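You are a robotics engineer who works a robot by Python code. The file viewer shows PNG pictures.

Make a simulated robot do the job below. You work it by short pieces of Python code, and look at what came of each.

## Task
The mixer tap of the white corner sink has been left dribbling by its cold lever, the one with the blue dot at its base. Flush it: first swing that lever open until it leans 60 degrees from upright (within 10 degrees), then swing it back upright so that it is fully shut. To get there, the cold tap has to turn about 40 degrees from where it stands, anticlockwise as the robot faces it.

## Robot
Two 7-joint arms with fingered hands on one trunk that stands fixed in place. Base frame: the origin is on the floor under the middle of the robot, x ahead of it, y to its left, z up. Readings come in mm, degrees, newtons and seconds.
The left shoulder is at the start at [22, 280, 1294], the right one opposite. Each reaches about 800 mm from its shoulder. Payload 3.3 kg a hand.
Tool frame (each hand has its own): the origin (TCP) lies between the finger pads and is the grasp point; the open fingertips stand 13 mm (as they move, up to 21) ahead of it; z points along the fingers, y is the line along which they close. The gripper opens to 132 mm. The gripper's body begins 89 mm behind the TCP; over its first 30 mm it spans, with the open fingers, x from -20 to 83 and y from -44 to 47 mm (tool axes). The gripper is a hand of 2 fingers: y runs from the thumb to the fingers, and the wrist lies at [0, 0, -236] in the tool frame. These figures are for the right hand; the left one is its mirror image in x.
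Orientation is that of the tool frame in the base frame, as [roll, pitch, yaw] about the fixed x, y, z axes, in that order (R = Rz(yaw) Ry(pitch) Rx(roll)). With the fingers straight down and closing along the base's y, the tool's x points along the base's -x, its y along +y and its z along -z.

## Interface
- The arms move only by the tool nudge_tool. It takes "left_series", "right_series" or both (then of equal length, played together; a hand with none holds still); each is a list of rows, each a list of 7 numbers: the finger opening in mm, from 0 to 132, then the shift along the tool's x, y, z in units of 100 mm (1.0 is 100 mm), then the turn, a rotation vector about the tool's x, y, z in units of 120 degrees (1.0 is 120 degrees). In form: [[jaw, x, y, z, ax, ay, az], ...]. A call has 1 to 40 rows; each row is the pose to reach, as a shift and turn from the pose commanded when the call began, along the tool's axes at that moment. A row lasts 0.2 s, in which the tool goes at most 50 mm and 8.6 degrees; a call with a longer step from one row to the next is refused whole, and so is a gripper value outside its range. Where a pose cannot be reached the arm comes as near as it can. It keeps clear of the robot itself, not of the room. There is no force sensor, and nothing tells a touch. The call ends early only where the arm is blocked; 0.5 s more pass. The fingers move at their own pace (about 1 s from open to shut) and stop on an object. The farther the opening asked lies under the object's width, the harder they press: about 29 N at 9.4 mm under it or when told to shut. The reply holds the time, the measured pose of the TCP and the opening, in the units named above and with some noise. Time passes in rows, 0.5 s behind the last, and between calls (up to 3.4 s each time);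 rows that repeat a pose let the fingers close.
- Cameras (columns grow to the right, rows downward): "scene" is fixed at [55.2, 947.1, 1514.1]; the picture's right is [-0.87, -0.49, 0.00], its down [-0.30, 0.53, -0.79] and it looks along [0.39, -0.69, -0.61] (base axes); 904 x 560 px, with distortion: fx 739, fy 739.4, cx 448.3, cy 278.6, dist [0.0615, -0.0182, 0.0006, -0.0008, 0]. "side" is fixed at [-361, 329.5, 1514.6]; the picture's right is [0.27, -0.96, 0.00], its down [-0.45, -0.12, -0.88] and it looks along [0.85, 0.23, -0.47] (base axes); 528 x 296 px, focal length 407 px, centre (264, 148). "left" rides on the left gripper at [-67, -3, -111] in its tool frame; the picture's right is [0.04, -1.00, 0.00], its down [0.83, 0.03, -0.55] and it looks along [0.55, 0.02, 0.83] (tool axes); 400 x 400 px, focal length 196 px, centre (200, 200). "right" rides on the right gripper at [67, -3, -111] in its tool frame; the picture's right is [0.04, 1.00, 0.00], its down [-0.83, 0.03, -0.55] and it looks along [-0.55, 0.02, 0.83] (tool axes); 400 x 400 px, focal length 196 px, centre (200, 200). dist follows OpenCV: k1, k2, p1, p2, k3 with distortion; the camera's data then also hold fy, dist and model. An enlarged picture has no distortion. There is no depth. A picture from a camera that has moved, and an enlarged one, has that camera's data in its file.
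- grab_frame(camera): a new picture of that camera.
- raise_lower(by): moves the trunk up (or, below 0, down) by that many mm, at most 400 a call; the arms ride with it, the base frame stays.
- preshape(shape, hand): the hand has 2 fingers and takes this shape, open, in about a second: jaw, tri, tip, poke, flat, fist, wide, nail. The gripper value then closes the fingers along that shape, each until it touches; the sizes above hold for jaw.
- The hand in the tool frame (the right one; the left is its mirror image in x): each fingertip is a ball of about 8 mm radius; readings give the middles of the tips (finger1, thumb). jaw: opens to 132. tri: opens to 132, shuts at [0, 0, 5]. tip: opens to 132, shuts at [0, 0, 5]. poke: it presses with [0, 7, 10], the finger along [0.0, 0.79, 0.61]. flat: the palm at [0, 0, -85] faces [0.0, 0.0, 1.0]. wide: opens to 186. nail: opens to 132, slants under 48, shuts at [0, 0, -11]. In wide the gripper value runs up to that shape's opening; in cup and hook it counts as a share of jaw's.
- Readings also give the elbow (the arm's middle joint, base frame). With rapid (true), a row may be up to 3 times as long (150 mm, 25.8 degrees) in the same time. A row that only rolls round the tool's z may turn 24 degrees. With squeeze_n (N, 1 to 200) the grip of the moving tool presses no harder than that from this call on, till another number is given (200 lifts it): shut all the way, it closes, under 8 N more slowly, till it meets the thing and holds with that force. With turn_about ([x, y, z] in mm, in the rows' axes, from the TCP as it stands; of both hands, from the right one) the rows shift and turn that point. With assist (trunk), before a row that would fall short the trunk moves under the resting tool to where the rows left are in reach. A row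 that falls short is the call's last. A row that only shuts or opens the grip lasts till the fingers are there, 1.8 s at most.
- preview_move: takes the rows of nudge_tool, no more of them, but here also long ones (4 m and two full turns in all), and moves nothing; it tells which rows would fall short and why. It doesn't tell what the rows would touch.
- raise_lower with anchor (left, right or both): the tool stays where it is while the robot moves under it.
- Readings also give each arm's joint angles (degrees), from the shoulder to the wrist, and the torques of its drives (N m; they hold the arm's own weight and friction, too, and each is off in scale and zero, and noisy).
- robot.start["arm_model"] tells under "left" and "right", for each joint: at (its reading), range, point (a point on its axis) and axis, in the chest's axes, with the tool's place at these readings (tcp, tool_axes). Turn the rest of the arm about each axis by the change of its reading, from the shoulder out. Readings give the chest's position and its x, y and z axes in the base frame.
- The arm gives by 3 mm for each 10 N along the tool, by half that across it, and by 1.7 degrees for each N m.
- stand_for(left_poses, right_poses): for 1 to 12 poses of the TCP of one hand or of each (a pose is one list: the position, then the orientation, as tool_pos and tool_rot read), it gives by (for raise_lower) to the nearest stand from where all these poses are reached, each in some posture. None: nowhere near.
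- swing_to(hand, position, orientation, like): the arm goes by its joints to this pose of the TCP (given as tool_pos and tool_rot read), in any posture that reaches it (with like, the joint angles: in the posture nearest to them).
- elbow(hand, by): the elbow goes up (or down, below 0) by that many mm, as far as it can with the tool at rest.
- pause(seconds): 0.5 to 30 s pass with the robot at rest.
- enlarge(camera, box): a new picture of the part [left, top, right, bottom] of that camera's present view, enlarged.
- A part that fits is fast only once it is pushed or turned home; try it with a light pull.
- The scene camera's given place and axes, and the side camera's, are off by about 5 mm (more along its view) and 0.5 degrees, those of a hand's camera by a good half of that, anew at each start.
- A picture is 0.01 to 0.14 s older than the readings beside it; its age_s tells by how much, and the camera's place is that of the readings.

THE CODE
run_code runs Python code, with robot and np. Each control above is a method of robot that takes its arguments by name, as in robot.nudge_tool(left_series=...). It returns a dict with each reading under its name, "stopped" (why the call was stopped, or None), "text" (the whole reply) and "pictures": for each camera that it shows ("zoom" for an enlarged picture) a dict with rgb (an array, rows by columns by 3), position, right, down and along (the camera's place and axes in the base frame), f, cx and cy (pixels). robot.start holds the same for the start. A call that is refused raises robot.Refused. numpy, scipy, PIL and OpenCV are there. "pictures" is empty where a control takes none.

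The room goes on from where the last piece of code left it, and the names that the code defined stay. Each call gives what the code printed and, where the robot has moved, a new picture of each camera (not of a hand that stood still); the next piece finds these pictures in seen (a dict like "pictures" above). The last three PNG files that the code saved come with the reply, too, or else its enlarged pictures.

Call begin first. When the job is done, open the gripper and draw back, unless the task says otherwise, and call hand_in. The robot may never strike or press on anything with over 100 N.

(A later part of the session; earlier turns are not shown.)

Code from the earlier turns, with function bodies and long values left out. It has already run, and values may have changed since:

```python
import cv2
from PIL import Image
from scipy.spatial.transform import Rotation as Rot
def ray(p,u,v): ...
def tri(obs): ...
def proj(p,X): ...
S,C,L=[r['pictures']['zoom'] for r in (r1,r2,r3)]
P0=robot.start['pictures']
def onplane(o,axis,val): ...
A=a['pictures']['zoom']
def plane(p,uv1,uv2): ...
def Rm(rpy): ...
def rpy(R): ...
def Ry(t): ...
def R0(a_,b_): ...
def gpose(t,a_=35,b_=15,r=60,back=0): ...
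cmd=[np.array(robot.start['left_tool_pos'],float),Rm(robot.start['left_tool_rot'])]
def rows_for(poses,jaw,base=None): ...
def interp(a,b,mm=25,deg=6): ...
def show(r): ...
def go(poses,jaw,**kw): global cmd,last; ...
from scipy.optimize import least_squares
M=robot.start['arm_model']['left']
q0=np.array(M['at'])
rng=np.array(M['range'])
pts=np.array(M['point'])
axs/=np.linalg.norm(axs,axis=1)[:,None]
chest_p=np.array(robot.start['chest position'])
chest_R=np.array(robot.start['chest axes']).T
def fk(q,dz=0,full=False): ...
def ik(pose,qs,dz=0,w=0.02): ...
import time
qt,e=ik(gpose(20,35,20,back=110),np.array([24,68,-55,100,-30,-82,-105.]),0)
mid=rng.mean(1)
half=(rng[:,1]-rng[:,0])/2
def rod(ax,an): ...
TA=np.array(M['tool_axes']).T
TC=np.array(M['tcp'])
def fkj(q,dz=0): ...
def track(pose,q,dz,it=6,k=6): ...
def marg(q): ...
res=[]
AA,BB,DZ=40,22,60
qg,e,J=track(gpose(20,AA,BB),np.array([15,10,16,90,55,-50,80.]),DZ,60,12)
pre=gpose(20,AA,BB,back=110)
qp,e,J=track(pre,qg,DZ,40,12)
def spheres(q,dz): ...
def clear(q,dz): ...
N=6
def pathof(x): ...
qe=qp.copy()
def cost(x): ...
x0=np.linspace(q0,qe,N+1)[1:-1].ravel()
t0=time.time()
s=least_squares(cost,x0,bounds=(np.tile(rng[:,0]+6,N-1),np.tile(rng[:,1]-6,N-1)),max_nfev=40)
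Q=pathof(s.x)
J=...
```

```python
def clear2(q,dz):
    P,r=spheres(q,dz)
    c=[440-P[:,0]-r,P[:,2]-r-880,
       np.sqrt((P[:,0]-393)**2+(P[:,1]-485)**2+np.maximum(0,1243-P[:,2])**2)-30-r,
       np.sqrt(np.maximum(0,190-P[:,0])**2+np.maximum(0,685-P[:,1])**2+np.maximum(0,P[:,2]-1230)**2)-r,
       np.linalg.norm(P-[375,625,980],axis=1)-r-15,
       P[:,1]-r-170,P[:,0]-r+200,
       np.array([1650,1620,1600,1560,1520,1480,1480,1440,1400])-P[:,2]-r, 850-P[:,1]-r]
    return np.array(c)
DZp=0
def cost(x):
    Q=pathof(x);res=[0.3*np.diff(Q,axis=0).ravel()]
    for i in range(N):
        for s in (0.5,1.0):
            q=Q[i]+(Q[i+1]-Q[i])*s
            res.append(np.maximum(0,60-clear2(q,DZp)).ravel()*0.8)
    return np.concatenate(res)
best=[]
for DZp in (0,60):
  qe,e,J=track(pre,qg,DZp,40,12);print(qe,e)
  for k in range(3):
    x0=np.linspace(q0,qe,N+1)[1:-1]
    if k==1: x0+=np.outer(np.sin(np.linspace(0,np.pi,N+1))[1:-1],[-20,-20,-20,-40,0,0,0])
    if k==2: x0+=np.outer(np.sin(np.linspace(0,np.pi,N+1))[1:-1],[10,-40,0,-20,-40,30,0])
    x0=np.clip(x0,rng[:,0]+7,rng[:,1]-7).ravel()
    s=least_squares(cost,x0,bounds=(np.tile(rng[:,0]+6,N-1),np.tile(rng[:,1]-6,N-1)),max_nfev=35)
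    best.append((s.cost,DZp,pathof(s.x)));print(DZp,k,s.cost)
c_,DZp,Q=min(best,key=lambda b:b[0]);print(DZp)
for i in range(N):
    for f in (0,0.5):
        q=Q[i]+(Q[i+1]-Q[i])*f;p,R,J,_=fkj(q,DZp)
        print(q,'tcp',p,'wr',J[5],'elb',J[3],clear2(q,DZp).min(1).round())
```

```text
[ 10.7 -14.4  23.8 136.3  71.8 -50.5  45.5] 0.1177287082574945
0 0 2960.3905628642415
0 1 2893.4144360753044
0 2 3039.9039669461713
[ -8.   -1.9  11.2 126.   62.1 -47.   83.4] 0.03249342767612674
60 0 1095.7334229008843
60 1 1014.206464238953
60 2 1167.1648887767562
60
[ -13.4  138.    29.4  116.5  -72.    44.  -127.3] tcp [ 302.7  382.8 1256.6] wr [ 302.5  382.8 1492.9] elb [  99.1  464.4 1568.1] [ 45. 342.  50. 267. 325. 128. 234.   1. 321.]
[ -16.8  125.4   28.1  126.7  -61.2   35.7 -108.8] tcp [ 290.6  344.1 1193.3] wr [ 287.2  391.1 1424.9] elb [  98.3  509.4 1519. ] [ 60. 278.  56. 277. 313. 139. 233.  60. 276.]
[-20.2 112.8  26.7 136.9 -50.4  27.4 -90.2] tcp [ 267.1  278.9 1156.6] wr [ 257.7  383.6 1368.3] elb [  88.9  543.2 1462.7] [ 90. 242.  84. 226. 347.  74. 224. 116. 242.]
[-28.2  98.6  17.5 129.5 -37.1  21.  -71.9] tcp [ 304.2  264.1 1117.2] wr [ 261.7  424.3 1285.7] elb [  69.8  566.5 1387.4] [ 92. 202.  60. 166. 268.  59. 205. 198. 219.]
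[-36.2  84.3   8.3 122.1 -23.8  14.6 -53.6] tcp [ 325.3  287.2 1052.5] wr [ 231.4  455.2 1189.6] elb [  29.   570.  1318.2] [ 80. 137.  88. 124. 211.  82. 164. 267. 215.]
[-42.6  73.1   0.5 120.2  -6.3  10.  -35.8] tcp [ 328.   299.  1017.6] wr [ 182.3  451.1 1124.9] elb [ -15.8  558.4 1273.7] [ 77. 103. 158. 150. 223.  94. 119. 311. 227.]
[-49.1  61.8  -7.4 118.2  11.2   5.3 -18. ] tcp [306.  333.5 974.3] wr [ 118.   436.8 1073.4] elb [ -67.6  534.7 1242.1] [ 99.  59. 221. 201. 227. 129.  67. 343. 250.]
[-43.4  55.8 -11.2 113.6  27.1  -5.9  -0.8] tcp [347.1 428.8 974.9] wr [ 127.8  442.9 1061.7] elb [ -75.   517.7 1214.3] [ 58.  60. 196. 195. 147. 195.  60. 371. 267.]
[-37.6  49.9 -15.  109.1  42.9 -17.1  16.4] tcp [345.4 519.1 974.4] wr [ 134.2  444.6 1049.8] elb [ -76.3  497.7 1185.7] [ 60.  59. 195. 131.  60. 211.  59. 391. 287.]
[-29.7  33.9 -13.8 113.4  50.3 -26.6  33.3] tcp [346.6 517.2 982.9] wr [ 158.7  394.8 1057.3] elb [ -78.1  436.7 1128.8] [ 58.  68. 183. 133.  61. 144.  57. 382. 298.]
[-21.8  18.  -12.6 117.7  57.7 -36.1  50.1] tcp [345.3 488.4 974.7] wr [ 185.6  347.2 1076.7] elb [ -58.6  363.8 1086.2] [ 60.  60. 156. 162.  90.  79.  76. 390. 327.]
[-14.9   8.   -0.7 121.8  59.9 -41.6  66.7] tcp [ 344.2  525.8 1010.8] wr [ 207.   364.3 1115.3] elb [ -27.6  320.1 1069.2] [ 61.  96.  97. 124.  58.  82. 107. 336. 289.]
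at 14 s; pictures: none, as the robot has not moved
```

```python
def curdz(r): return r['chest position'][2]-chest_p[2]
def swing(q,dz):
    global cmd,last
    p,R=fk(q,dz)
    r=robot.swing_to(hand='left',position=[float(v) for v in p],orientation=[float(v) for v in rpy(R)],like=[float(v) for v in q])
    last=r;cmd=[p,R]
    print('want',q,'got',np.array(r['left_joint angles']),r['stopped'],np.array(r['left_tool_pos']),'elb',r['left_elbow'],'dz',round(curdz(r),1))
    return r
r=go([tuple(cmd)]*2,50)
r=swing((Q[0]+Q[1])/2,0)
r=swing(Q[1],curdz(r))
show(r)
```

```text
err [-1.5 -0.5  1. ] [-0.1  0.1  0. ]
want [ -16.8  125.4   28.1  126.7  -61.2   35.7 -108.8] got [ -16.3  125.9   27.9  127.4  -60.7   35.8 -108. ] None [ 289.8  344.6 1133.6] elb [98.4, 509.7, 1461.2] dz 0.0
want [-20.2 112.8  26.7 136.9 -50.4  27.4 -90.2] got [-20.3 113.2  27.4 137.5 -50.3  27.5 -89.3] None [ 267.2  277.8 1098. ] elb [88.6, 542.5, 1401.8] dz 0.0
stopped None
time_s 22.9
left_tool_pos [267.2, 277.8, 1098.0]
left_tool_rot [-154.7, -7.3, -160.6]
left_opening 49.2
left_fingertips [[0.4, 32.4, 5.3], [-0.5, -33.6, 5.3]]
left_joint angles [-20.3, 113.2, 27.4, 137.5, -50.3, 27.5, -89.3]
left_joint torques [4.07, 5.99, 3.12, -2.2, 0.52, 0.02, -0.06]
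left_elbow [88.6, 542.5, 1401.8]
chest position [2.9, 0.5, 1294.5]
at 23 s; pictures: scene, left, side
```

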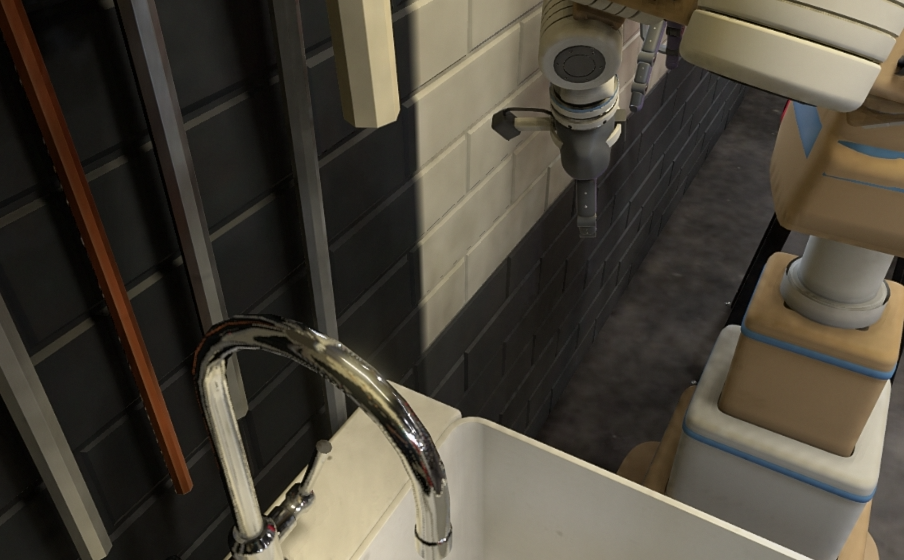

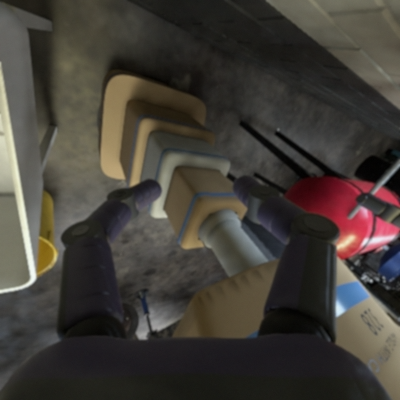

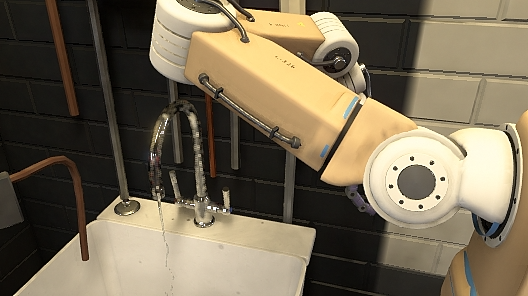

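```python
r=robot.raise_lower(by=60,anchor='right');print(r['stopped'],r['chest position'],r['right_tool_pos'],r['right_elbow'],r['left_tool_pos'])
for q in [(Q[1]+Q[2])/2,Q[2],(Q[2]+Q[3])/2]:
    r=swing(q,curdz(r))
    if r['stopped'] or np.abs(np.array(r['left_joint angles'])-q).max()>8: break
```

```text
None [2.5, 0.9, 1353.5] [282.9, 16.9, 1130.0] [274.1, -186.9, 1474.9] [266.2, 280.1, 1156.2]
want [-28.2  98.6  17.5 129.5 -37.1  21.  -71.9] got [-25.6  99.5  14.8 130.2 -36.   21.1 -70.7] None [ 305.   263.5 1117. ] elb [67.9, 564.3, 1388.3] dz 55.4
want [-36.2  84.3   8.3 122.1 -23.8  14.6 -53.6] got [-33.1  82.8   6.6 122.3 -26.2  14.2 -53.7] None [ 325.   287.4 1048.8] elb [28.9, 570.8, 1309.0] dz 55.8
want [-42.6  73.1   0.5 120.2  -6.3  10.  -35.8] got [-41.2  71.5  -0.2 119.8  -8.1   9.9 -36.6] None [ 327.2  298.3 1013.3] elb [-19.5, 556.1, 1265.0] dz 59.8
at 31 s; pictures: scene, left, side
```

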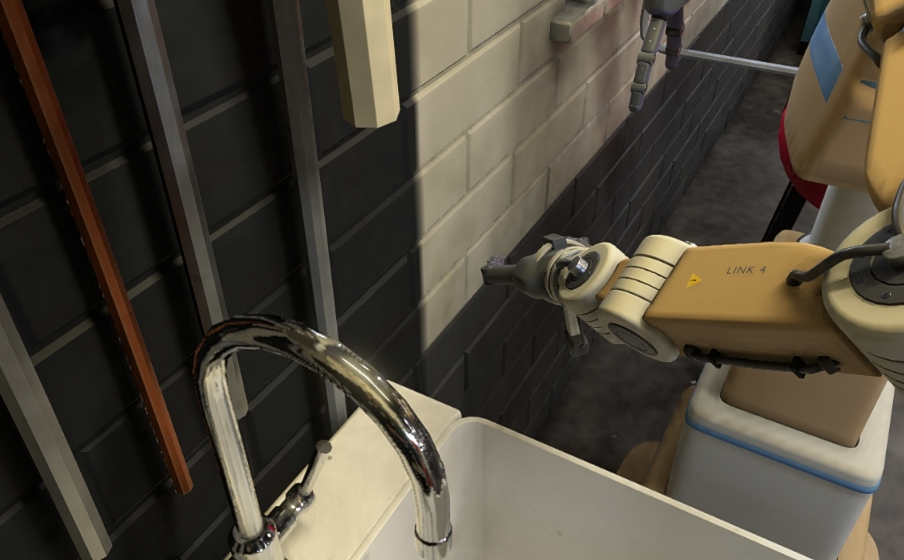

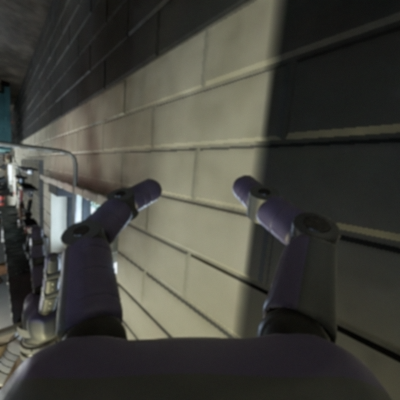

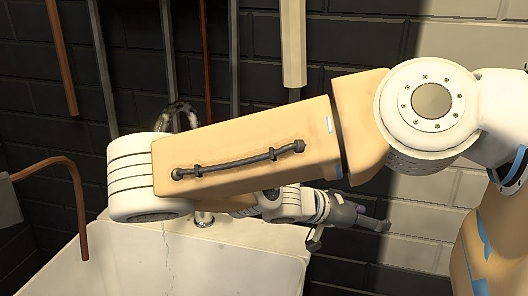

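```python
print('block',tri([(P0['scene'],370,122),(P0['side'],295,85)]))
for q in [Q[3],(Q[3]+Q[4])/2,Q[4],(Q[4]+Q[5])/2,Q[5],(Q[5]+Q[6])/2,Q[6]]:
    r=swing(q,curdz(r))
    if r['stopped'] or np.abs(np.array(r['left_joint angles'])-q).max()>10: break
show(r)
```

```text
block (array([ 399.2,  476.8, 1241.4]), [4.6, 4.6])
want [-49.1  61.8  -7.4 118.2  11.2   5.3 -18. ] got [-49.9  61.3  -6.3 118.8  10.5   4.8 -18.6] None [305.9 333.7 974.1] elb [-68.9, 531.2, 1241.2] dz 58.7
want [-43.4  55.8 -11.2 113.6  27.1  -5.9  -0.8] got [-43.8  54.9 -10.1 113.7  25.7  -5.7  -1.4] None [346.6 428.3 973.3] elb [-79.4, 513.5, 1213.4] dz 59.9
want [-37.6  49.9 -15.  109.1  42.9 -17.1  16.4] got [-38.7  48.2 -12.6 109.6  40.9 -16.5  15.2] None [344.9 518.1 974.5] elb [-81.2, 495.2, 1180.3] dz 59.7
want [-29.7  33.9 -13.8 113.4  50.3 -26.6  33.3] got [-29.9  33.9 -14.  114.   50.6 -27.1  32.9] None [346.9 516.9 982.1] elb [-78.3, 438.4, 1127.9] dz 59.7
want [-21.8  18.  -12.6 117.7  57.7 -36.1  50.1] got [-22.4  16.4 -11.3 118.4  56.6 -35.9  49. ] None [344.4 489.3 974.1] elb [-60.4, 359.5, 1084.4] dz 59.5
want [-14.9   8.   -0.7 121.8  59.9 -41.6  66.7] got [-15.1   8.   -0.9 122.6  60.6 -42.   65.9] None [ 344.7  524.3 1010.1] elb [-27.4, 322.9, 1065.8] dz 57.9
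want [ -8.   -1.9  11.2 126.   62.1 -47.   83.4] got [ -8.2  -1.7  10.6 126.4  63.3 -47.3  82.5] None [ 323.2  546.3 1021.5] elb [10.9, 276.5, 1060.9] dz 57.8
stopped None
time_s 41.9
left_tool_pos [323.2, 546.3, 1021.5]
left_tool_rot [-148.2, 53.1, -86.9]
left_opening 49.3
left_fingertips [[0.4, 32.4, 5.3], [-0.5, -33.6, 5.3]]
left_joint angles [-8.2, -1.7, 10.6, 126.4, 63.3, -47.3, 82.5]
left_joint torques [2.56, 1.35, 0.13, 6.59, -0.48, 0.81, -0.06]
left_elbow [10.9, 276.5, 1060.9]
chest position [2.6, 1.3, 1352.3]
at 42 s; pictures: scene, left, side
```

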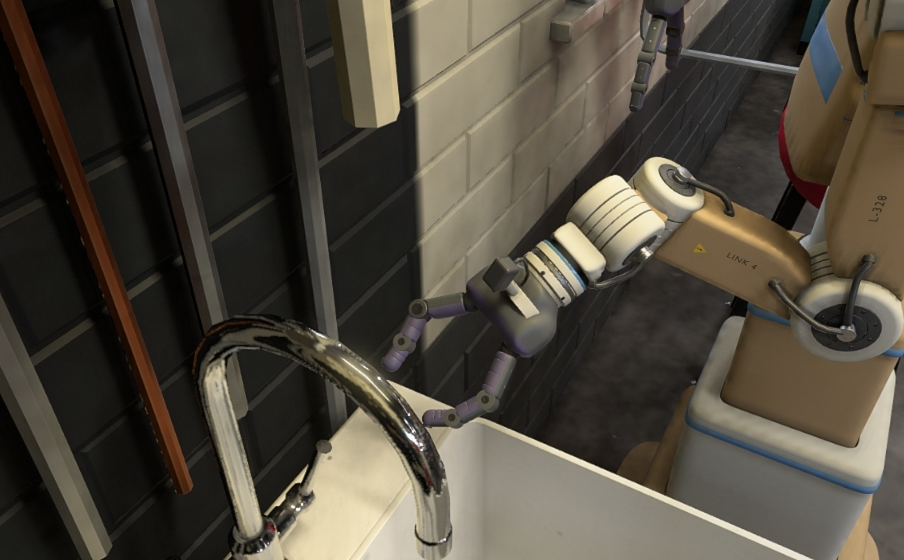

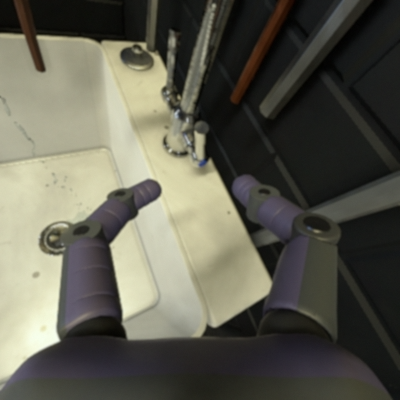

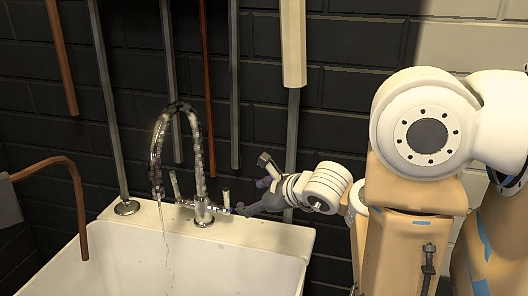

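```python
def zoom(cam,box): return robot.enlarge(camera=cam,box=box)['pictures']['zoom']
L2=zoom('left',[150,100,230,180])
r=go([tuple(cmd)]*3,14)
print(r['left_opening'],r['left_fingertips'])
L2b=zoom('left',[120,100,280,260])
C2=zoom('scene',[360,270,560,450])
```

```text
err [ 0.1 -1.8 -0.6] [-0.1  0.4 -0.3]
13.8 [[-0.3, 15.1, 5.1], [-0.3, -15.5, 4.6]]
at 47 s; pictures: scene, left, side, 032_zoom.png, 034_zoom.png, 035_zoom.png
```

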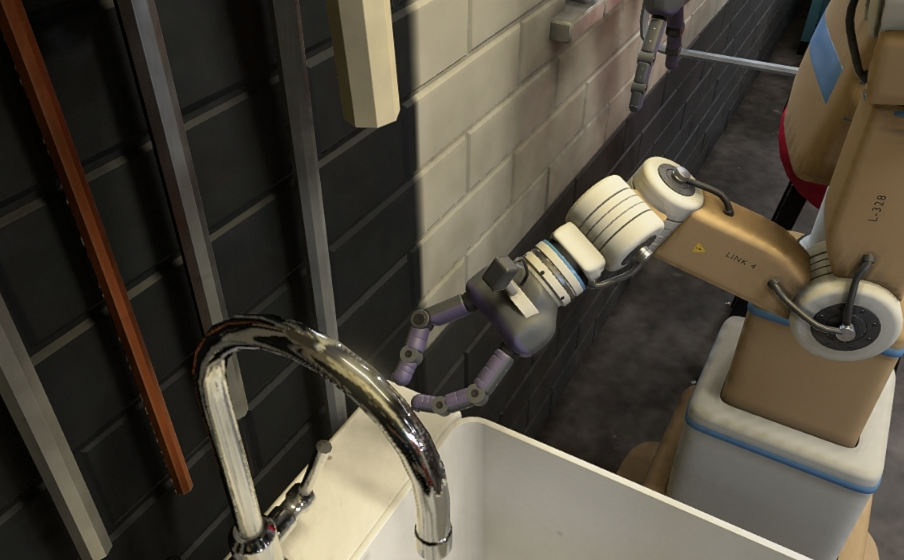

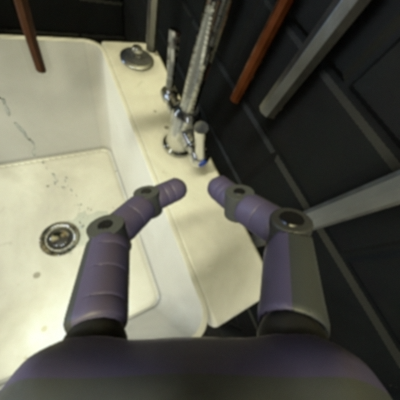

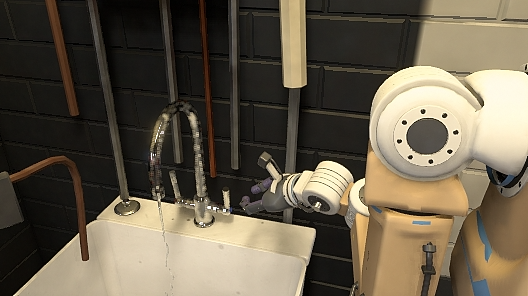

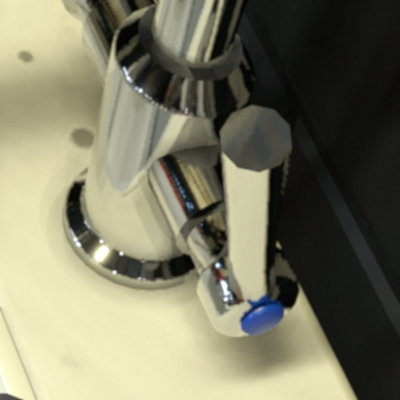

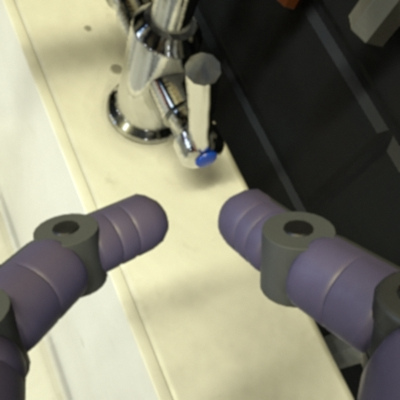

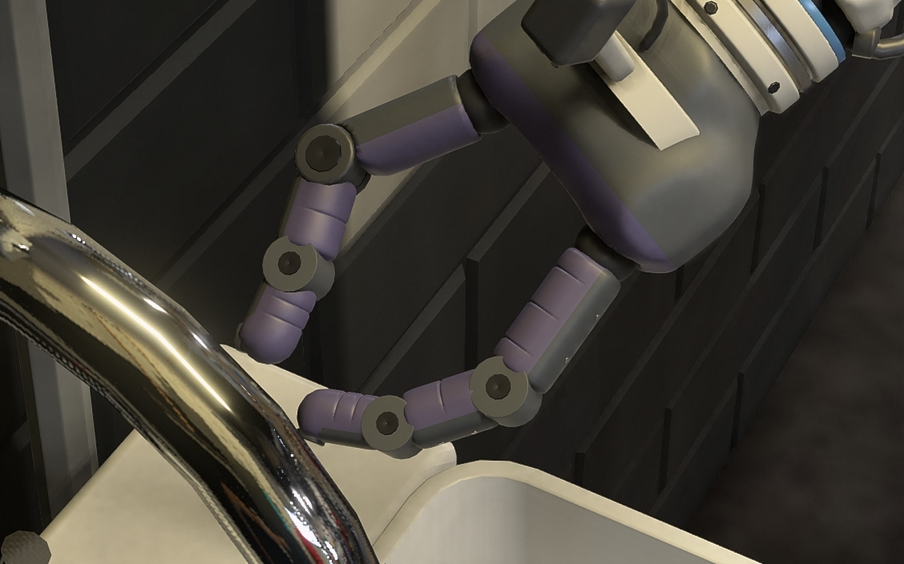

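```python
print('tip LL',tri([(L2,255.5,138),(L,90,270)]))
print('tip all',tri([(L2,255.5,138),(L,90,270),(S,340.5,115),(C,627,109)]))
print('tip L2C',tri([(L2,255.5,138),(C,627,109)]))
print('blue LL',tri([(L2,262,319),(L,194,180)]))
print('blue all',tri([(L2,262,319),(L,194,180),(S,355,178)]))
p=np.array(r['left_tool_pos']);R=Rm(r['left_tool_rot'])
for t in r['left_fingertips']:
    X=p+R@t;print(X,'L',proj(L2b,X),'C',proj(C2,X))
X=tri([(L2,255.5,138),(L,90,270)])[0]
print('tip dia',70/L2['f']*((X-L2['position'])@L2['along']))
print('hot tip',tri([(S,181,65),(r['pictures']['left'] if 'left' in r['pictures'] else L2b,173,32)]) if 'left' in r['pictures'] else None)
L3=zoom('left',[140,10,220,130])
```

```text
tip LL (array([371.2, 627.9, 987.2]), [0.7, 0.7])
tip all (array([369.1, 623.5, 991.5]), [1.0, 2.6, 1.8, 2.5])
tip L2C (array([367.3, 623.6, 991.1]), [0.7, 0.7])
blue LL (array([400.1, 629.6, 907.5]), [0.8, 0.8])
blue all (array([399. , 626.3, 911. ]), [1.4, 2.1, 2.4])
[ 313.   555.6 1014.2] L [151.7 225.5] C [308.6 409.8]
[ 339.5  543.7 1024. ] L [262.9 222.7] C [252.8 328.3]
tip dia 14.43321613812099
hot tip None
at 50 s; pictures: 037_zoom.png
```

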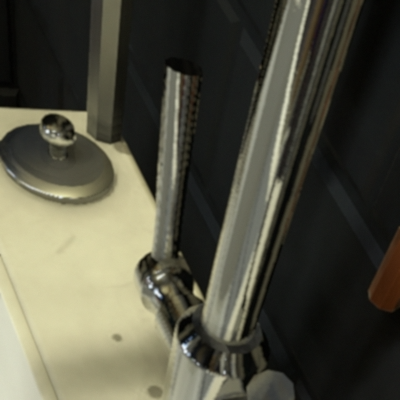

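```python
def corr(p,d):
    Rc=np.column_stack([p['right'],p['down'],p['along']])
    q=dict(p);q['position']=np.array(p['position'])+Rc@d[:3]
    Rn=Rc@Rot.from_rotvec(np.radians(d[3:])).as_matrix()
    q['right'],q['down'],q['along']=Rn.T
    return q
f1,f2=[p+R@t for t in r['left_fingertips']]
known=[('left',L2b,f1,(140,222)),('left',L2b,f2,(247,218)),('scene',C2,f1,(323,413)),('scene',C2,f2,(267,337))]
obs=[('left',L2,'tip',(255.5,138)),('left',L,'tip',(90,270)),('side',S,'tip',(340.5,115)),('scene',C,'tip',(627,109)),
     ('left',L2,'blue',(262,319)),('left',L,'blue',(194,180)),('side',S,'blue',(355,178)),
     ('left',L3,'hot',(184,66)),('side',S,'hot',(181,65)),
     ('left',A,'spot',(196.5,61)),('side',S,'spot',(449,215.5)),('scene',C,'spot',(652,155)),('left',L,'spot',(393,82)),
     ('left',L2,'sp2',(82,137)),('side',S,'sp2',(230,206.5)),('left',L2,'sp3',(26,57)),('side',S,'sp3',(184,204.5)),
     ('left',L3,'sp2',(155,392)),('left',L3,'sp3',(117,338))]
def BA():
    names=sorted({o[2] for o in obs});cams=['left','scene','side']
    X0=[tri([(o[1],*o[3]) for o in obs if o[2]==n])[0] for n in names]
    def f(x):
        d={c:x[6*i:6*i+6] for i,c in enumerate(cams)};X={n:x[18+3*i:21+3*i] for i,n in enumerate(names)}
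        res=[d['left']/[2,2,2,.3,.3,.3],d['scene']/[4,4,7,.4,.4,.4],d['side']/[4,4,7,.4,.4,.4]]
        for c,pp,P,uv in known+[(c,pp,X[n],uv) for c,pp,n,uv in obs]:
            res.append((proj(corr(pp,d[c]),P)-uv)/pp['f']*((P-pp['position'])@pp['along'])/0.8)
        return np.concatenate(res)
    s=least_squares(f,np.r_[np.zeros(18),np.ravel(X0)])
    D={c:s.x[6*i:6*i+6] for i,c in enumerate(cams)};X={n:s.x[18+3*i:21+3*i] for i,n in enumerate(names)}
    print(D,X,'max res',np.abs(s.fun[18:]).max(),sep='\n')
    return D,X
D,X=BA()
v=X['tip']-X['blue'];print('cold lean',np.degrees(np.arctan2(-v[0],v[2])),'len',np.hypot(v[0],v[2]))
v=X['hot']-X['blue'];print('hot lean',np.degrees(np.arctan2(-v[0],v[2])),'len',np.hypot(v[0],v[2]))
```

```text
{'left': array([ 3.3,  0.9, -1.5, -0. , -0. ,  0.2]), 'scene': array([-1.1, -1.2, -0.4,  0.1, -0.2,  0.2]), 'side': array([-0. ,  1. ,  1.4,  0.1, -0. ,  0. ])}
{'blue': array([400.8, 625.2, 910.6]), 'hot': array([403.9, 775.6, 994.2]), 'sp2': array([396.9, 740.9, 859.8]), 'sp3': array([390.1, 781.7, 858.8]), 'spot': array([434.4, 553.5, 861. ]), 'tip': array([372. , 623.4, 990.8])}
max res
1.1019420293208522
cold lean 19.765908542206212 len 85.14958123422146
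hot lean -2.095634063613344 len 83.57379106170426
at 50 s; pictures: none, as the robot has not moved
```

```python
pl=[plane(corr(S,D['side']),(340.7,125),(343.5,168)),plane(corr(C,D['scene']),(618,130),(556,280)),plane(corr(L,D['left']),(105,254),(165,195)),plane(corr(L2,D['left']),(253,180),(249,280))]
Nn=np.array([n for n,c in pl]);cc=np.array([c for n,c in pl])
for z in (911,940,970,991):
    xy=np.linalg.lstsq(Nn[:,:2],cc-Nn[:,2]*z,rcond=None)[0];print(z,xy,Nn@np.r_[xy,z]-cc)
H=np.array([401,633,910.6])
GR=65   # grasp radius along the lever
def lev(t,rr): return H+Ry(t)@np.array([0,-9.6*rr/85,rr])
def gp(t,back=0):
    R=Ry(t)@R0(AA,BB);return lev(t,GR)-(4+back)*R[:,2],R
print(gp(20)[0],gp(60)[0],gp(0)[0])
path=[gp(20,40),gp(20)]+[gp(t) for t in (30,40,50,62,50,40,30,20,10,-2)]+[gp(0,90)]
print(robot.preview_move(left_series=rows_for(path,40))['text'])
```

```text
911 [399.8 633.9] [-0.5 -0.1 -0.5  0.6]
940 [389.7 630.2] [-0.4 -0.1 -0.4  0.4]
970 [379.2 626.3] [-0.2 -0.1 -0.2  0.3]
991 [371.9 623.6] [-0.1 -0.  -0.2  0.2]
[376.8 622.8 973.7] [341.9 622.8 943.4] [399.9 622.8 978.2]
every row is in reach
left fingertips at the last pose, as now bent (base frame): [[362.0, 568.0, 1033.0], [390.0, 557.0, 1033.0]]
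at 54 s; pictures: scene, side
```

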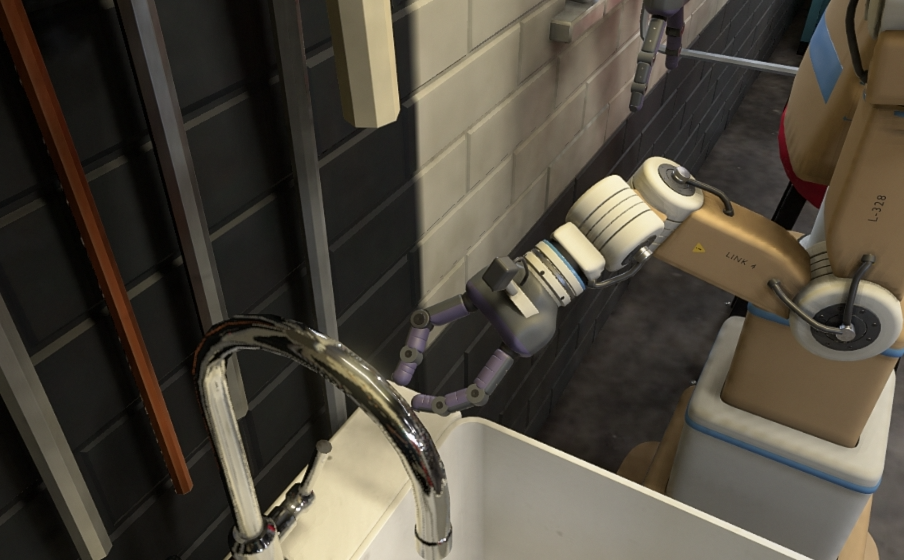

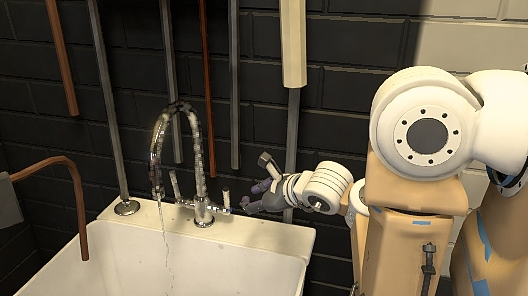

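```python
r=go([tuple(cmd)]*2,44)
ps=interp(cmd,gp(20,25),mm=12)
r=go(ps+[ps[-1]],44);show(r)
L4=zoom('left',[140,110,260,230])
C4=zoom('scene',[260,390,420,540])
```

```text
err [ 0.1 -1.8 -0.6] [-0.1  0.4 -0.3]
err [ 1.4  0.4 -0.9] [-0.2  0.3 -0.1]
stopped None
time_s 60.1
left_tool_pos [366.0, 605.5, 985.5]
left_tool_rot [-148.5, 53.2, -87.1]
left_opening 43.7
left_fingertips [[-0.2, 30.1, 4.8], [-0.1, -29.9, 5.1]]
left_joint angles [-4.9, 7.4, 16.8, 107.5, 43.0, -47.2, 107.1]
left_joint torques [2.59, 3.47, 1.04, 8.02, -0.16, 0.83, 0.02]
left_elbow [18.5, 323.6, 1064.7]
chest position [2.7, 1.5, 1352.3]
at 60 s; pictures: scene, left, side, 042_zoom.png, 043_zoom.png
```

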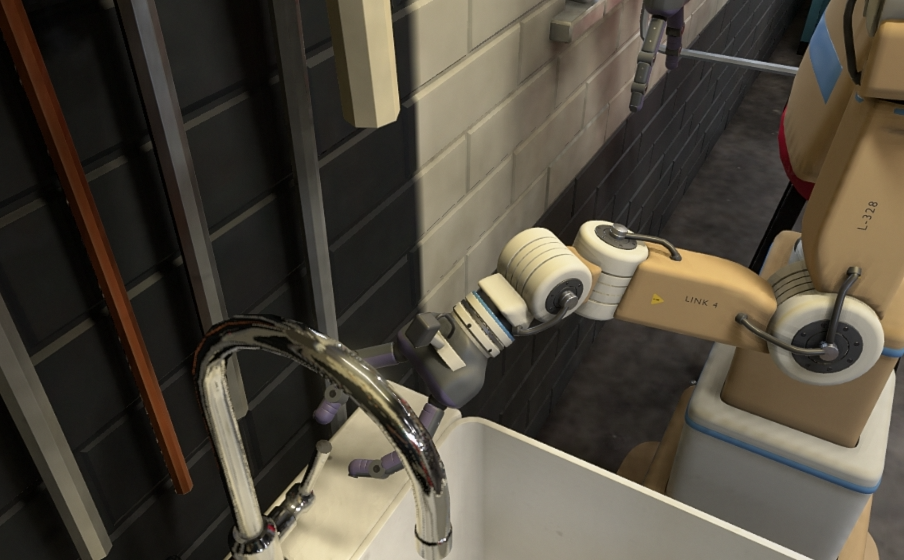

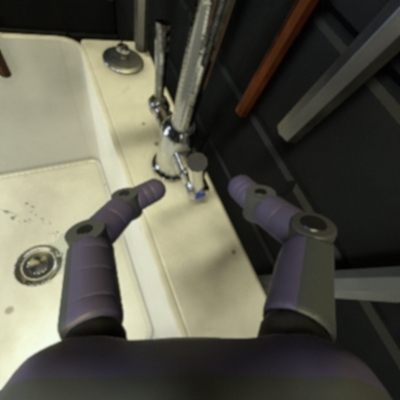

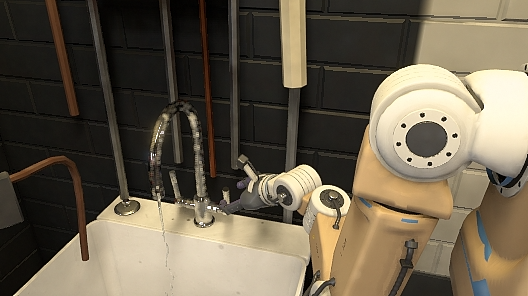

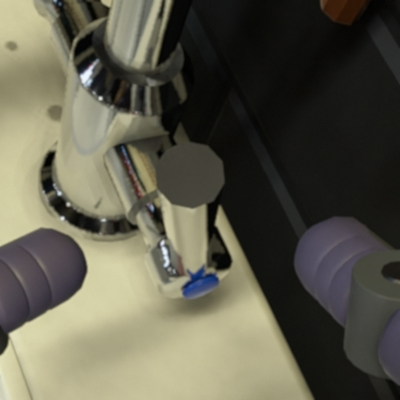

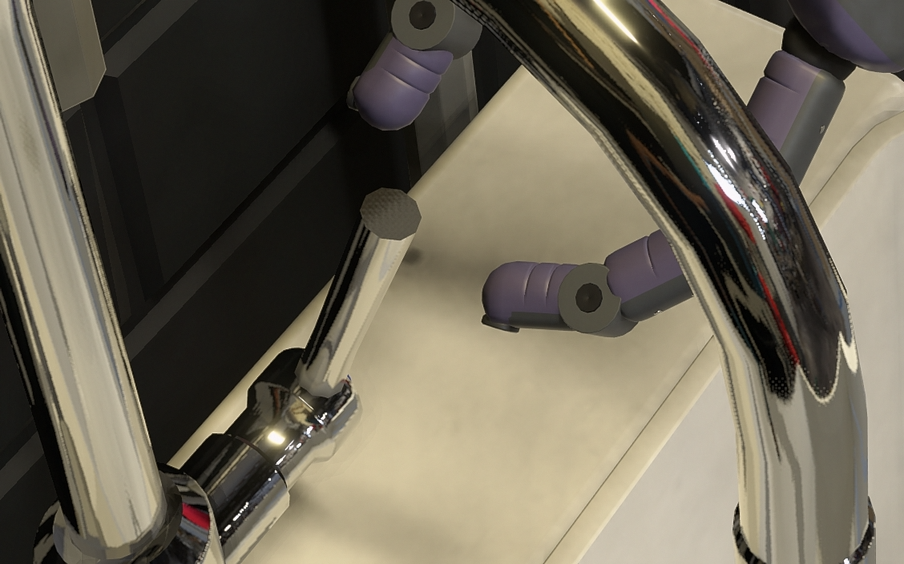

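```python
p=np.array(r['left_tool_pos']);R=Rm(r['left_tool_rot'])
f1,f2=[p+R@t for t in r['left_fingertips']]
for f in (f1,f2): print(proj(corr(L4,D['left']),f),proj(corr(C4,D['scene']),f))
print(proj(corr(L4,D['left']),X['tip']),proj(corr(L4,D['left']),X['blue']),proj(corr(C4,D['scene']),X['tip']))
known+=[('left',L4,f1,(50,266)),('left',L4,f2,(333,255)),('scene',C4,f1,(516,294)),('scene',C4,f2,(388,96))]
obs+=[('left',L4,'tip',(190.5,174)),('left',L4,'blue',(201,287)),('scene',C4,'tip',(391,213)),('left',L4,'sp2',(55,113)),('left',L4,'sp3',(11,46))]
D,X=BA()
print('shift of tip',X['tip']-lev(20,85))
H=H+(X['tip']-lev(20,85))
print(H)
ps=interp(cmd,gp(20,0),mm=6)
r=go(ps+[ps[-1]],44)
L5=zoom('left',[140,130,260,250])
C5=zoom('scene',[260,390,420,540])
```

```text
[ 48.9 258.7] [507.9 298.3]
[337.1 246.4] [380.  101.4]
[190.5 171.5] [200.9 287.4] [391.2 211.6]
{'left': array([ 3.7, -0. , -2.2, -0.1, -0.1,  0.1]), 'scene': array([-1.1, -2. , -7.8,  0. , -0.2,  0.2]), 'side': array([-0.7,  0.9,  1.8,  0.1, -0. ,  0.1])}
{'blue': array([401.6, 626.4, 910. ]), 'hot': array([403.4, 776. , 994.7]), 'sp2': array([396.1, 741.1, 860.6]), 'sp3': array([389.4, 781.9, 859.4]), 'spot': array([435.3, 554.6, 860.1]), 'tip': array([372.9, 624.6, 990.1])}
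max res
1.5118130853488754
shift of tip [ 1.   1.2 -0.4]
[402.  634.2 910.2]
err [1.5 0.2 0.1] [-0.1  0.3 -0.2]
at 65 s; pictures: scene, left, side, 046_zoom.png, 047_zoom.png
```

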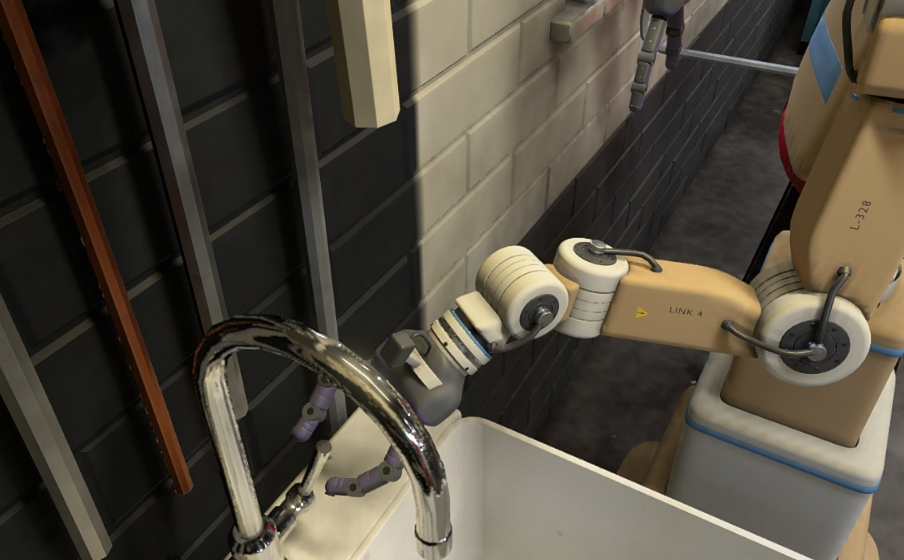

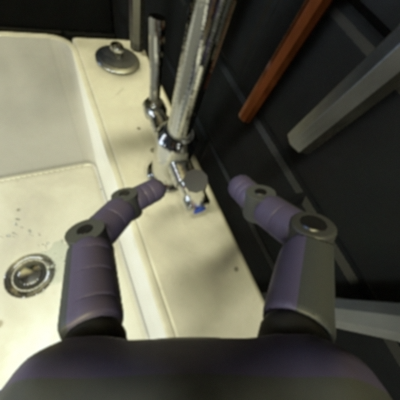

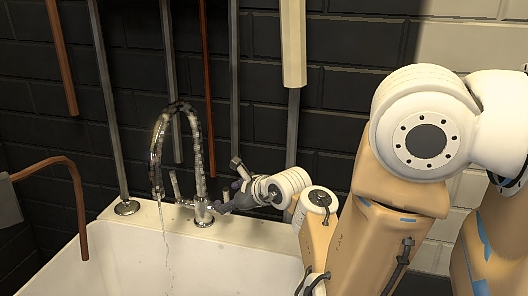

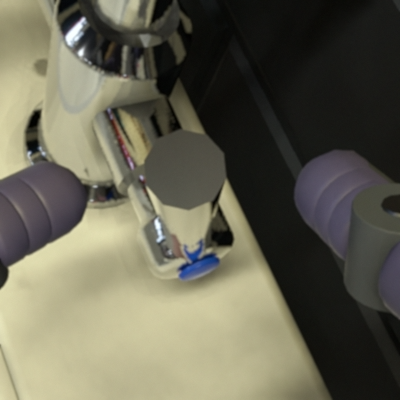

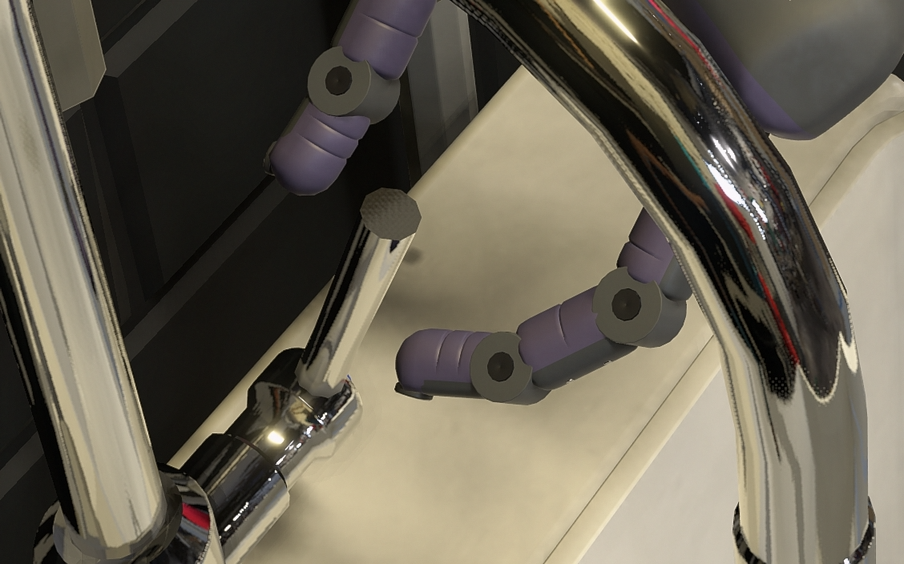

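```python
r=go([tuple(cmd)]*4,[30,22,18,18])
r=go([tuple(cmd)]*4,0,squeeze_n=20);show(r)
L6=zoom('left',[140,130,260,250])
C6=zoom('scene',[260,390,420,540])
```

```text
err [-0.5 -1.1 -0. ] [-0.1  0.3 -0.2]
err [ 1.1 -0.3 -1.5] [-0.1  0.4 -0.1]
stopped None
time_s 71.9
left_tool_pos [378.9, 623.8, 971.8]
left_tool_rot [-148.6, 53.3, -87.2]
left_opening 15.4
left_fingertips [[0.0, 11.7, 2.7], [-0.2, -12.0, 3.1]]
left_joint angles [-2.7, 9.1, 19.3, 100.8, 36.5, -45.1, 112.6]
left_joint torques [4.41, 4.38, 0.51, 9.15, -0.39, 1.35, -0.02]
left_elbow [33.2, 335.1, 1066.7]
chest position [2.6, 1.8, 1352.3]
at 72 s; pictures: scene, left, side, 051_zoom.png, 052_zoom.png
```

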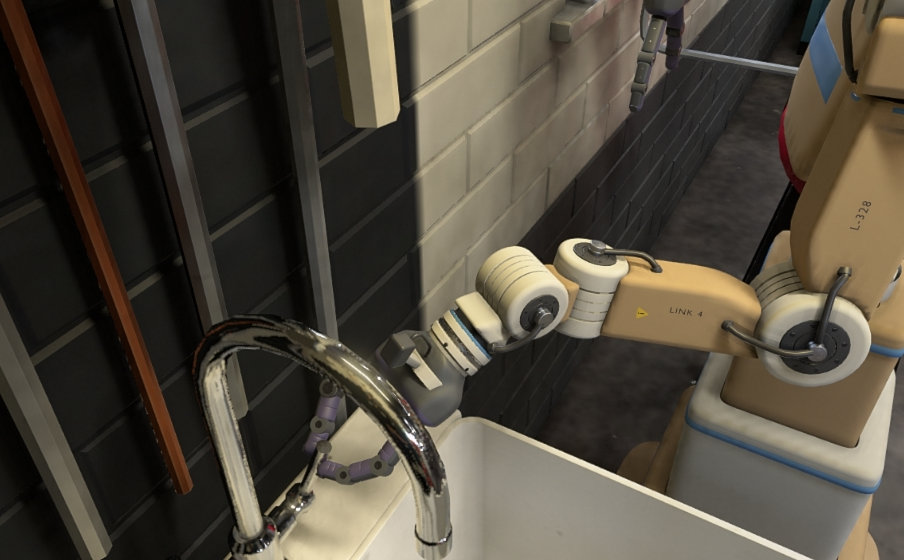

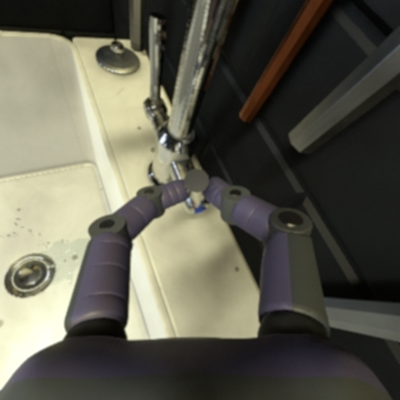

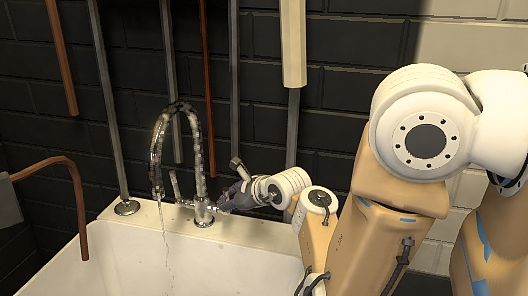

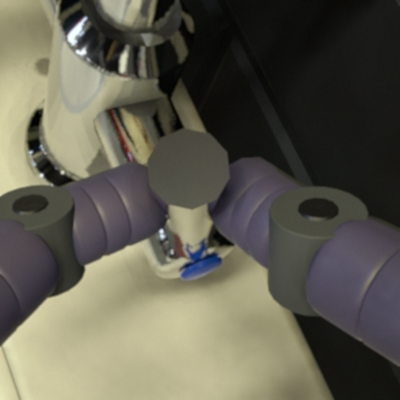

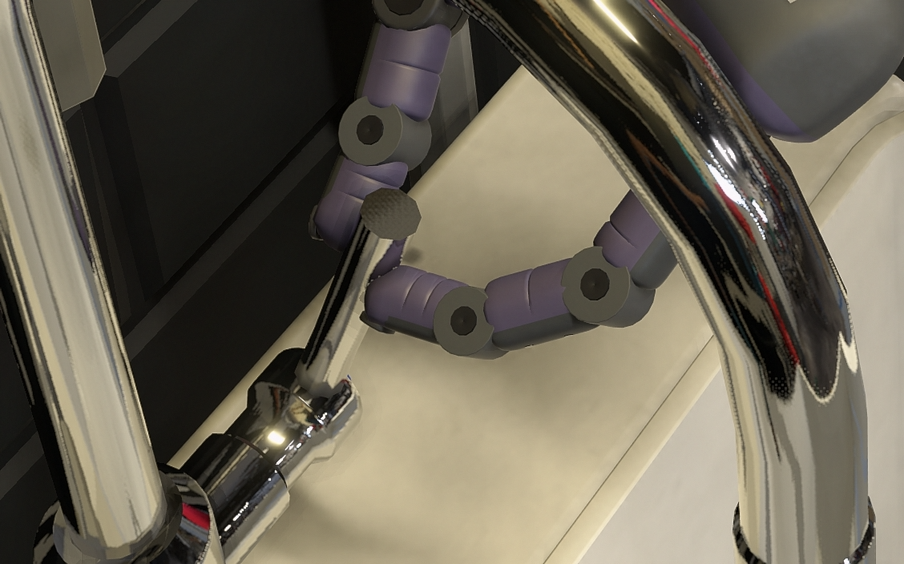

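```python
def marks(pic,cam,ts,name,extra=None):
    im=np.ascontiguousarray(pic['rgb'].copy());pc=corr(pic,D[cam])
    for t in ts:
        u=proj(pc,lev(t,85));c=(int(round(u[0])),int(round(u[1])))
        cv2.circle(im,c,2,(0,255,0),-1);cv2.putText(im,str(t),(c[0]+4,c[1]-4),0,0.35,(0,255,0),1)
    Image.fromarray(im).save(name)
ps=[gp(t) for t in np.arange(22,39,2)]
r=go(ps+[ps[-1]],0);show(r)
L7=zoom('left',[140,130,260,250])
C7=zoom('scene',[260,390,420,540])
S7=zoom('side',[150,150,270,260])
Image.fromarray(L7['rgb']).save('l.png')
marks(C7,'scene',[0,10,20,30,40,50,60,70],'c.png');marks(S7,'side',[0,20,40,60],'s.png')
```

```text
err [ 2.9 -1.6  2.1] [ 0.  -0.2 -0.1]
stopped None
time_s 77.6
left_tool_pos [362.4, 622.5, 964.8]
left_tool_rot [-119.8, 48.7, -64.6]
left_opening 14.3
left_fingertips [[0.2, 9.0, 2.6], [-0.2, -13.7, 3.8]]
left_joint angles [-12.0, 5.3, 25.5, 98.9, 21.0, -22.9, 137.2]
left_joint torques [-0.02, 3.08, 2.29, 6.92, 1.24, 0.44, 0.02]
left_elbow [-16.2, 318.5, 1064.2]
chest position [3.1, 1.6, 1353.8]
at 78 s; pictures: scene, left, side, l.png, c.png, s.png
```

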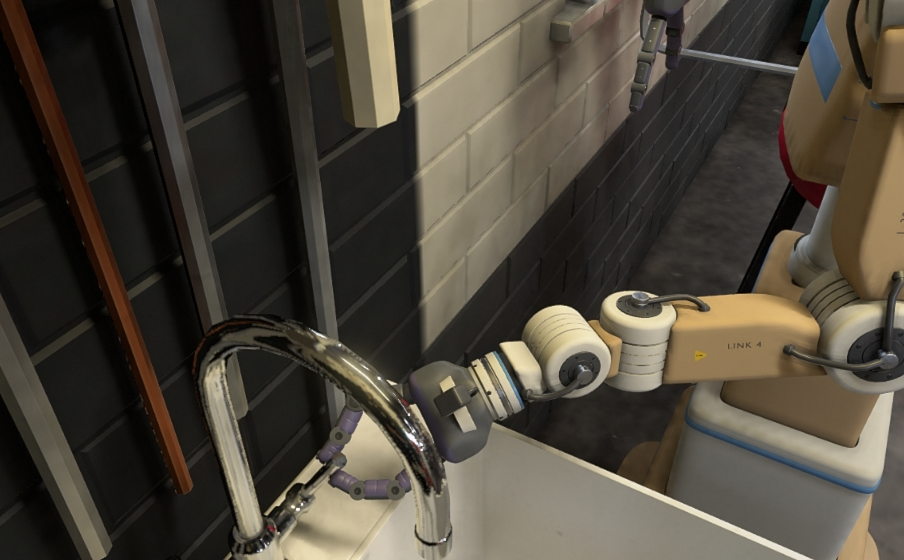

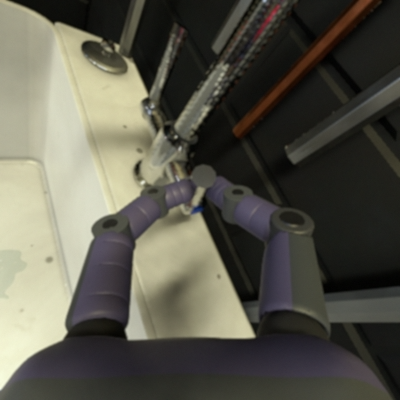

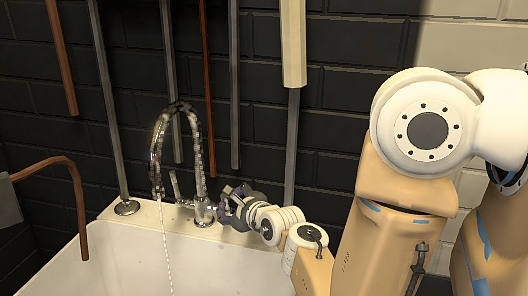

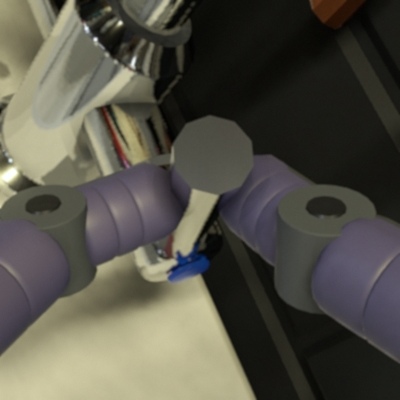

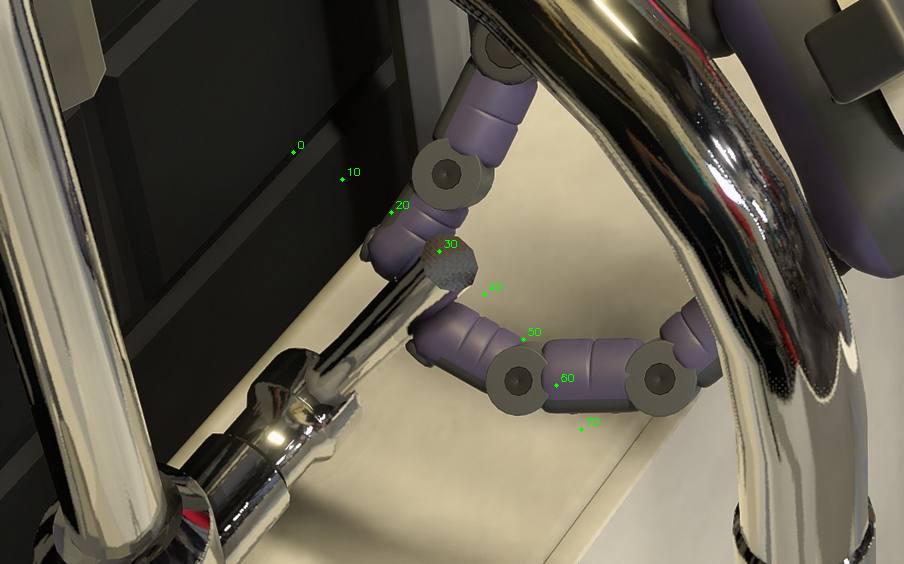

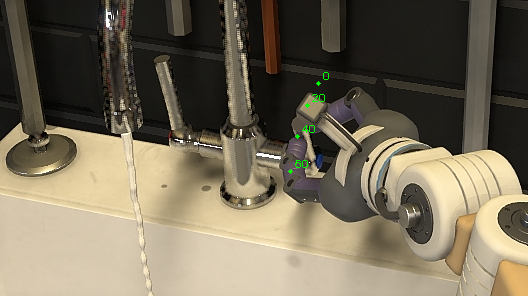

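```python
def angle(pic,cam,uv):
    pc=corr(pic,D[cam]);ts=np.arange(-10,90,0.1)
    e=[np.linalg.norm(proj(pc,lev(t,85))-uv) for t in ts];i=int(np.argmin(e));return round(ts[i],1),round(e[i],1)
print(angle(C7,'scene',(450,262)),angle(L7,'left',(213,155)),angle(L6,'left',(189,168)))
def intool(r,t):
    p=np.array(r['left_tool_pos']);R=Rm(r['left_tool_rot'])
    mid_=p+R@np.mean(r['left_fingertips'],0)
    a_=lev(t,0);d=lev(t,85)-a_;d/=np.linalg.norm(d)
    s_=(mid_-a_)@d;c=a_+s_*d
    return s_,R.T@(c-mid_)
print(intool(r,32.5))
```

```text
(np.float64(32.5), np.float64(0.9)) (np.float64(31.4), np.float64(6.3)) (np.float64(19.3), np.float64(2.0))
(np.float64(66.3082823746372), array([-2.1,  0.4,  2.1]))
at 78 s; pictures: none, as the robot has not moved
```

```python
ps=[gp(36),gp(34),gp(33)]
r=go(ps,0)
r=go([tuple(cmd)]*2,28)
r=go([gp(32.5,-1.5),gp(32.5,-3),gp(32.5,-3)],28)
r=go([tuple(cmd)]*4,0,squeeze_n=24)
print(r['left_opening'],r['left_fingertips'],intool(r,32.5))
ps=[gp(t,-3) for t in np.arange(34,55,2)]
r=go(ps+[ps[-1]],0);show(r)
L8=zoom('left',[140,130,260,250])
C8=zoom('scene',[260,390,420,540])
S8=zoom('side',[100,130,320,296])
Image.fromarray(L8['rgb']).save('l.png')
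marks(C8,'scene',[0,10,20,30,40,50,60,70],'c.png');Image.fromarray(S8['rgb']).save('s.png')
```

```text
err [ 0.4 -1.3 -0.7] [0.  0.  0.1]
err [0.8 0.1 0.4] [ 0.2  0.1 -0. ]
err [ 0.7 -1.7  0.1] [-0.2  0.1  0.1]
err [0.7 0.8 0.7] [-0.2  0.  -0. ]
8.7 [[-0.2, 12.1, 5.1], [-0.2, -10.6, 4.1]] (np.float64(63.01142474035316), array([ 2.7, -0. , -2.6]))
err [3.1 1.1 0.7] [ 0.3  0.1 -0.4]
stopped None
time_s 84.8
left_tool_pos [351.8, 627.3, 949.3]
left_tool_rot [-100.8, 40.5, -51.5]
left_opening 8.6
left_fingertips [[-0.2, 11.2, 4.0], [0.3, -11.6, 3.6]]
left_joint angles [-13.6, 3.8, 28.4, 87.6, 16.6, 1.2, 152.2]
left_joint torques [-0.67, 1.74, 1.53, 5.09, 0.76, 0.14, 0.06]
left_elbow [-26.0, 312.7, 1067.0]
chest position [2.5, 1.6, 1353.6]
at 85 s; pictures: scene, left, side, l.png, c.png, s.png
```

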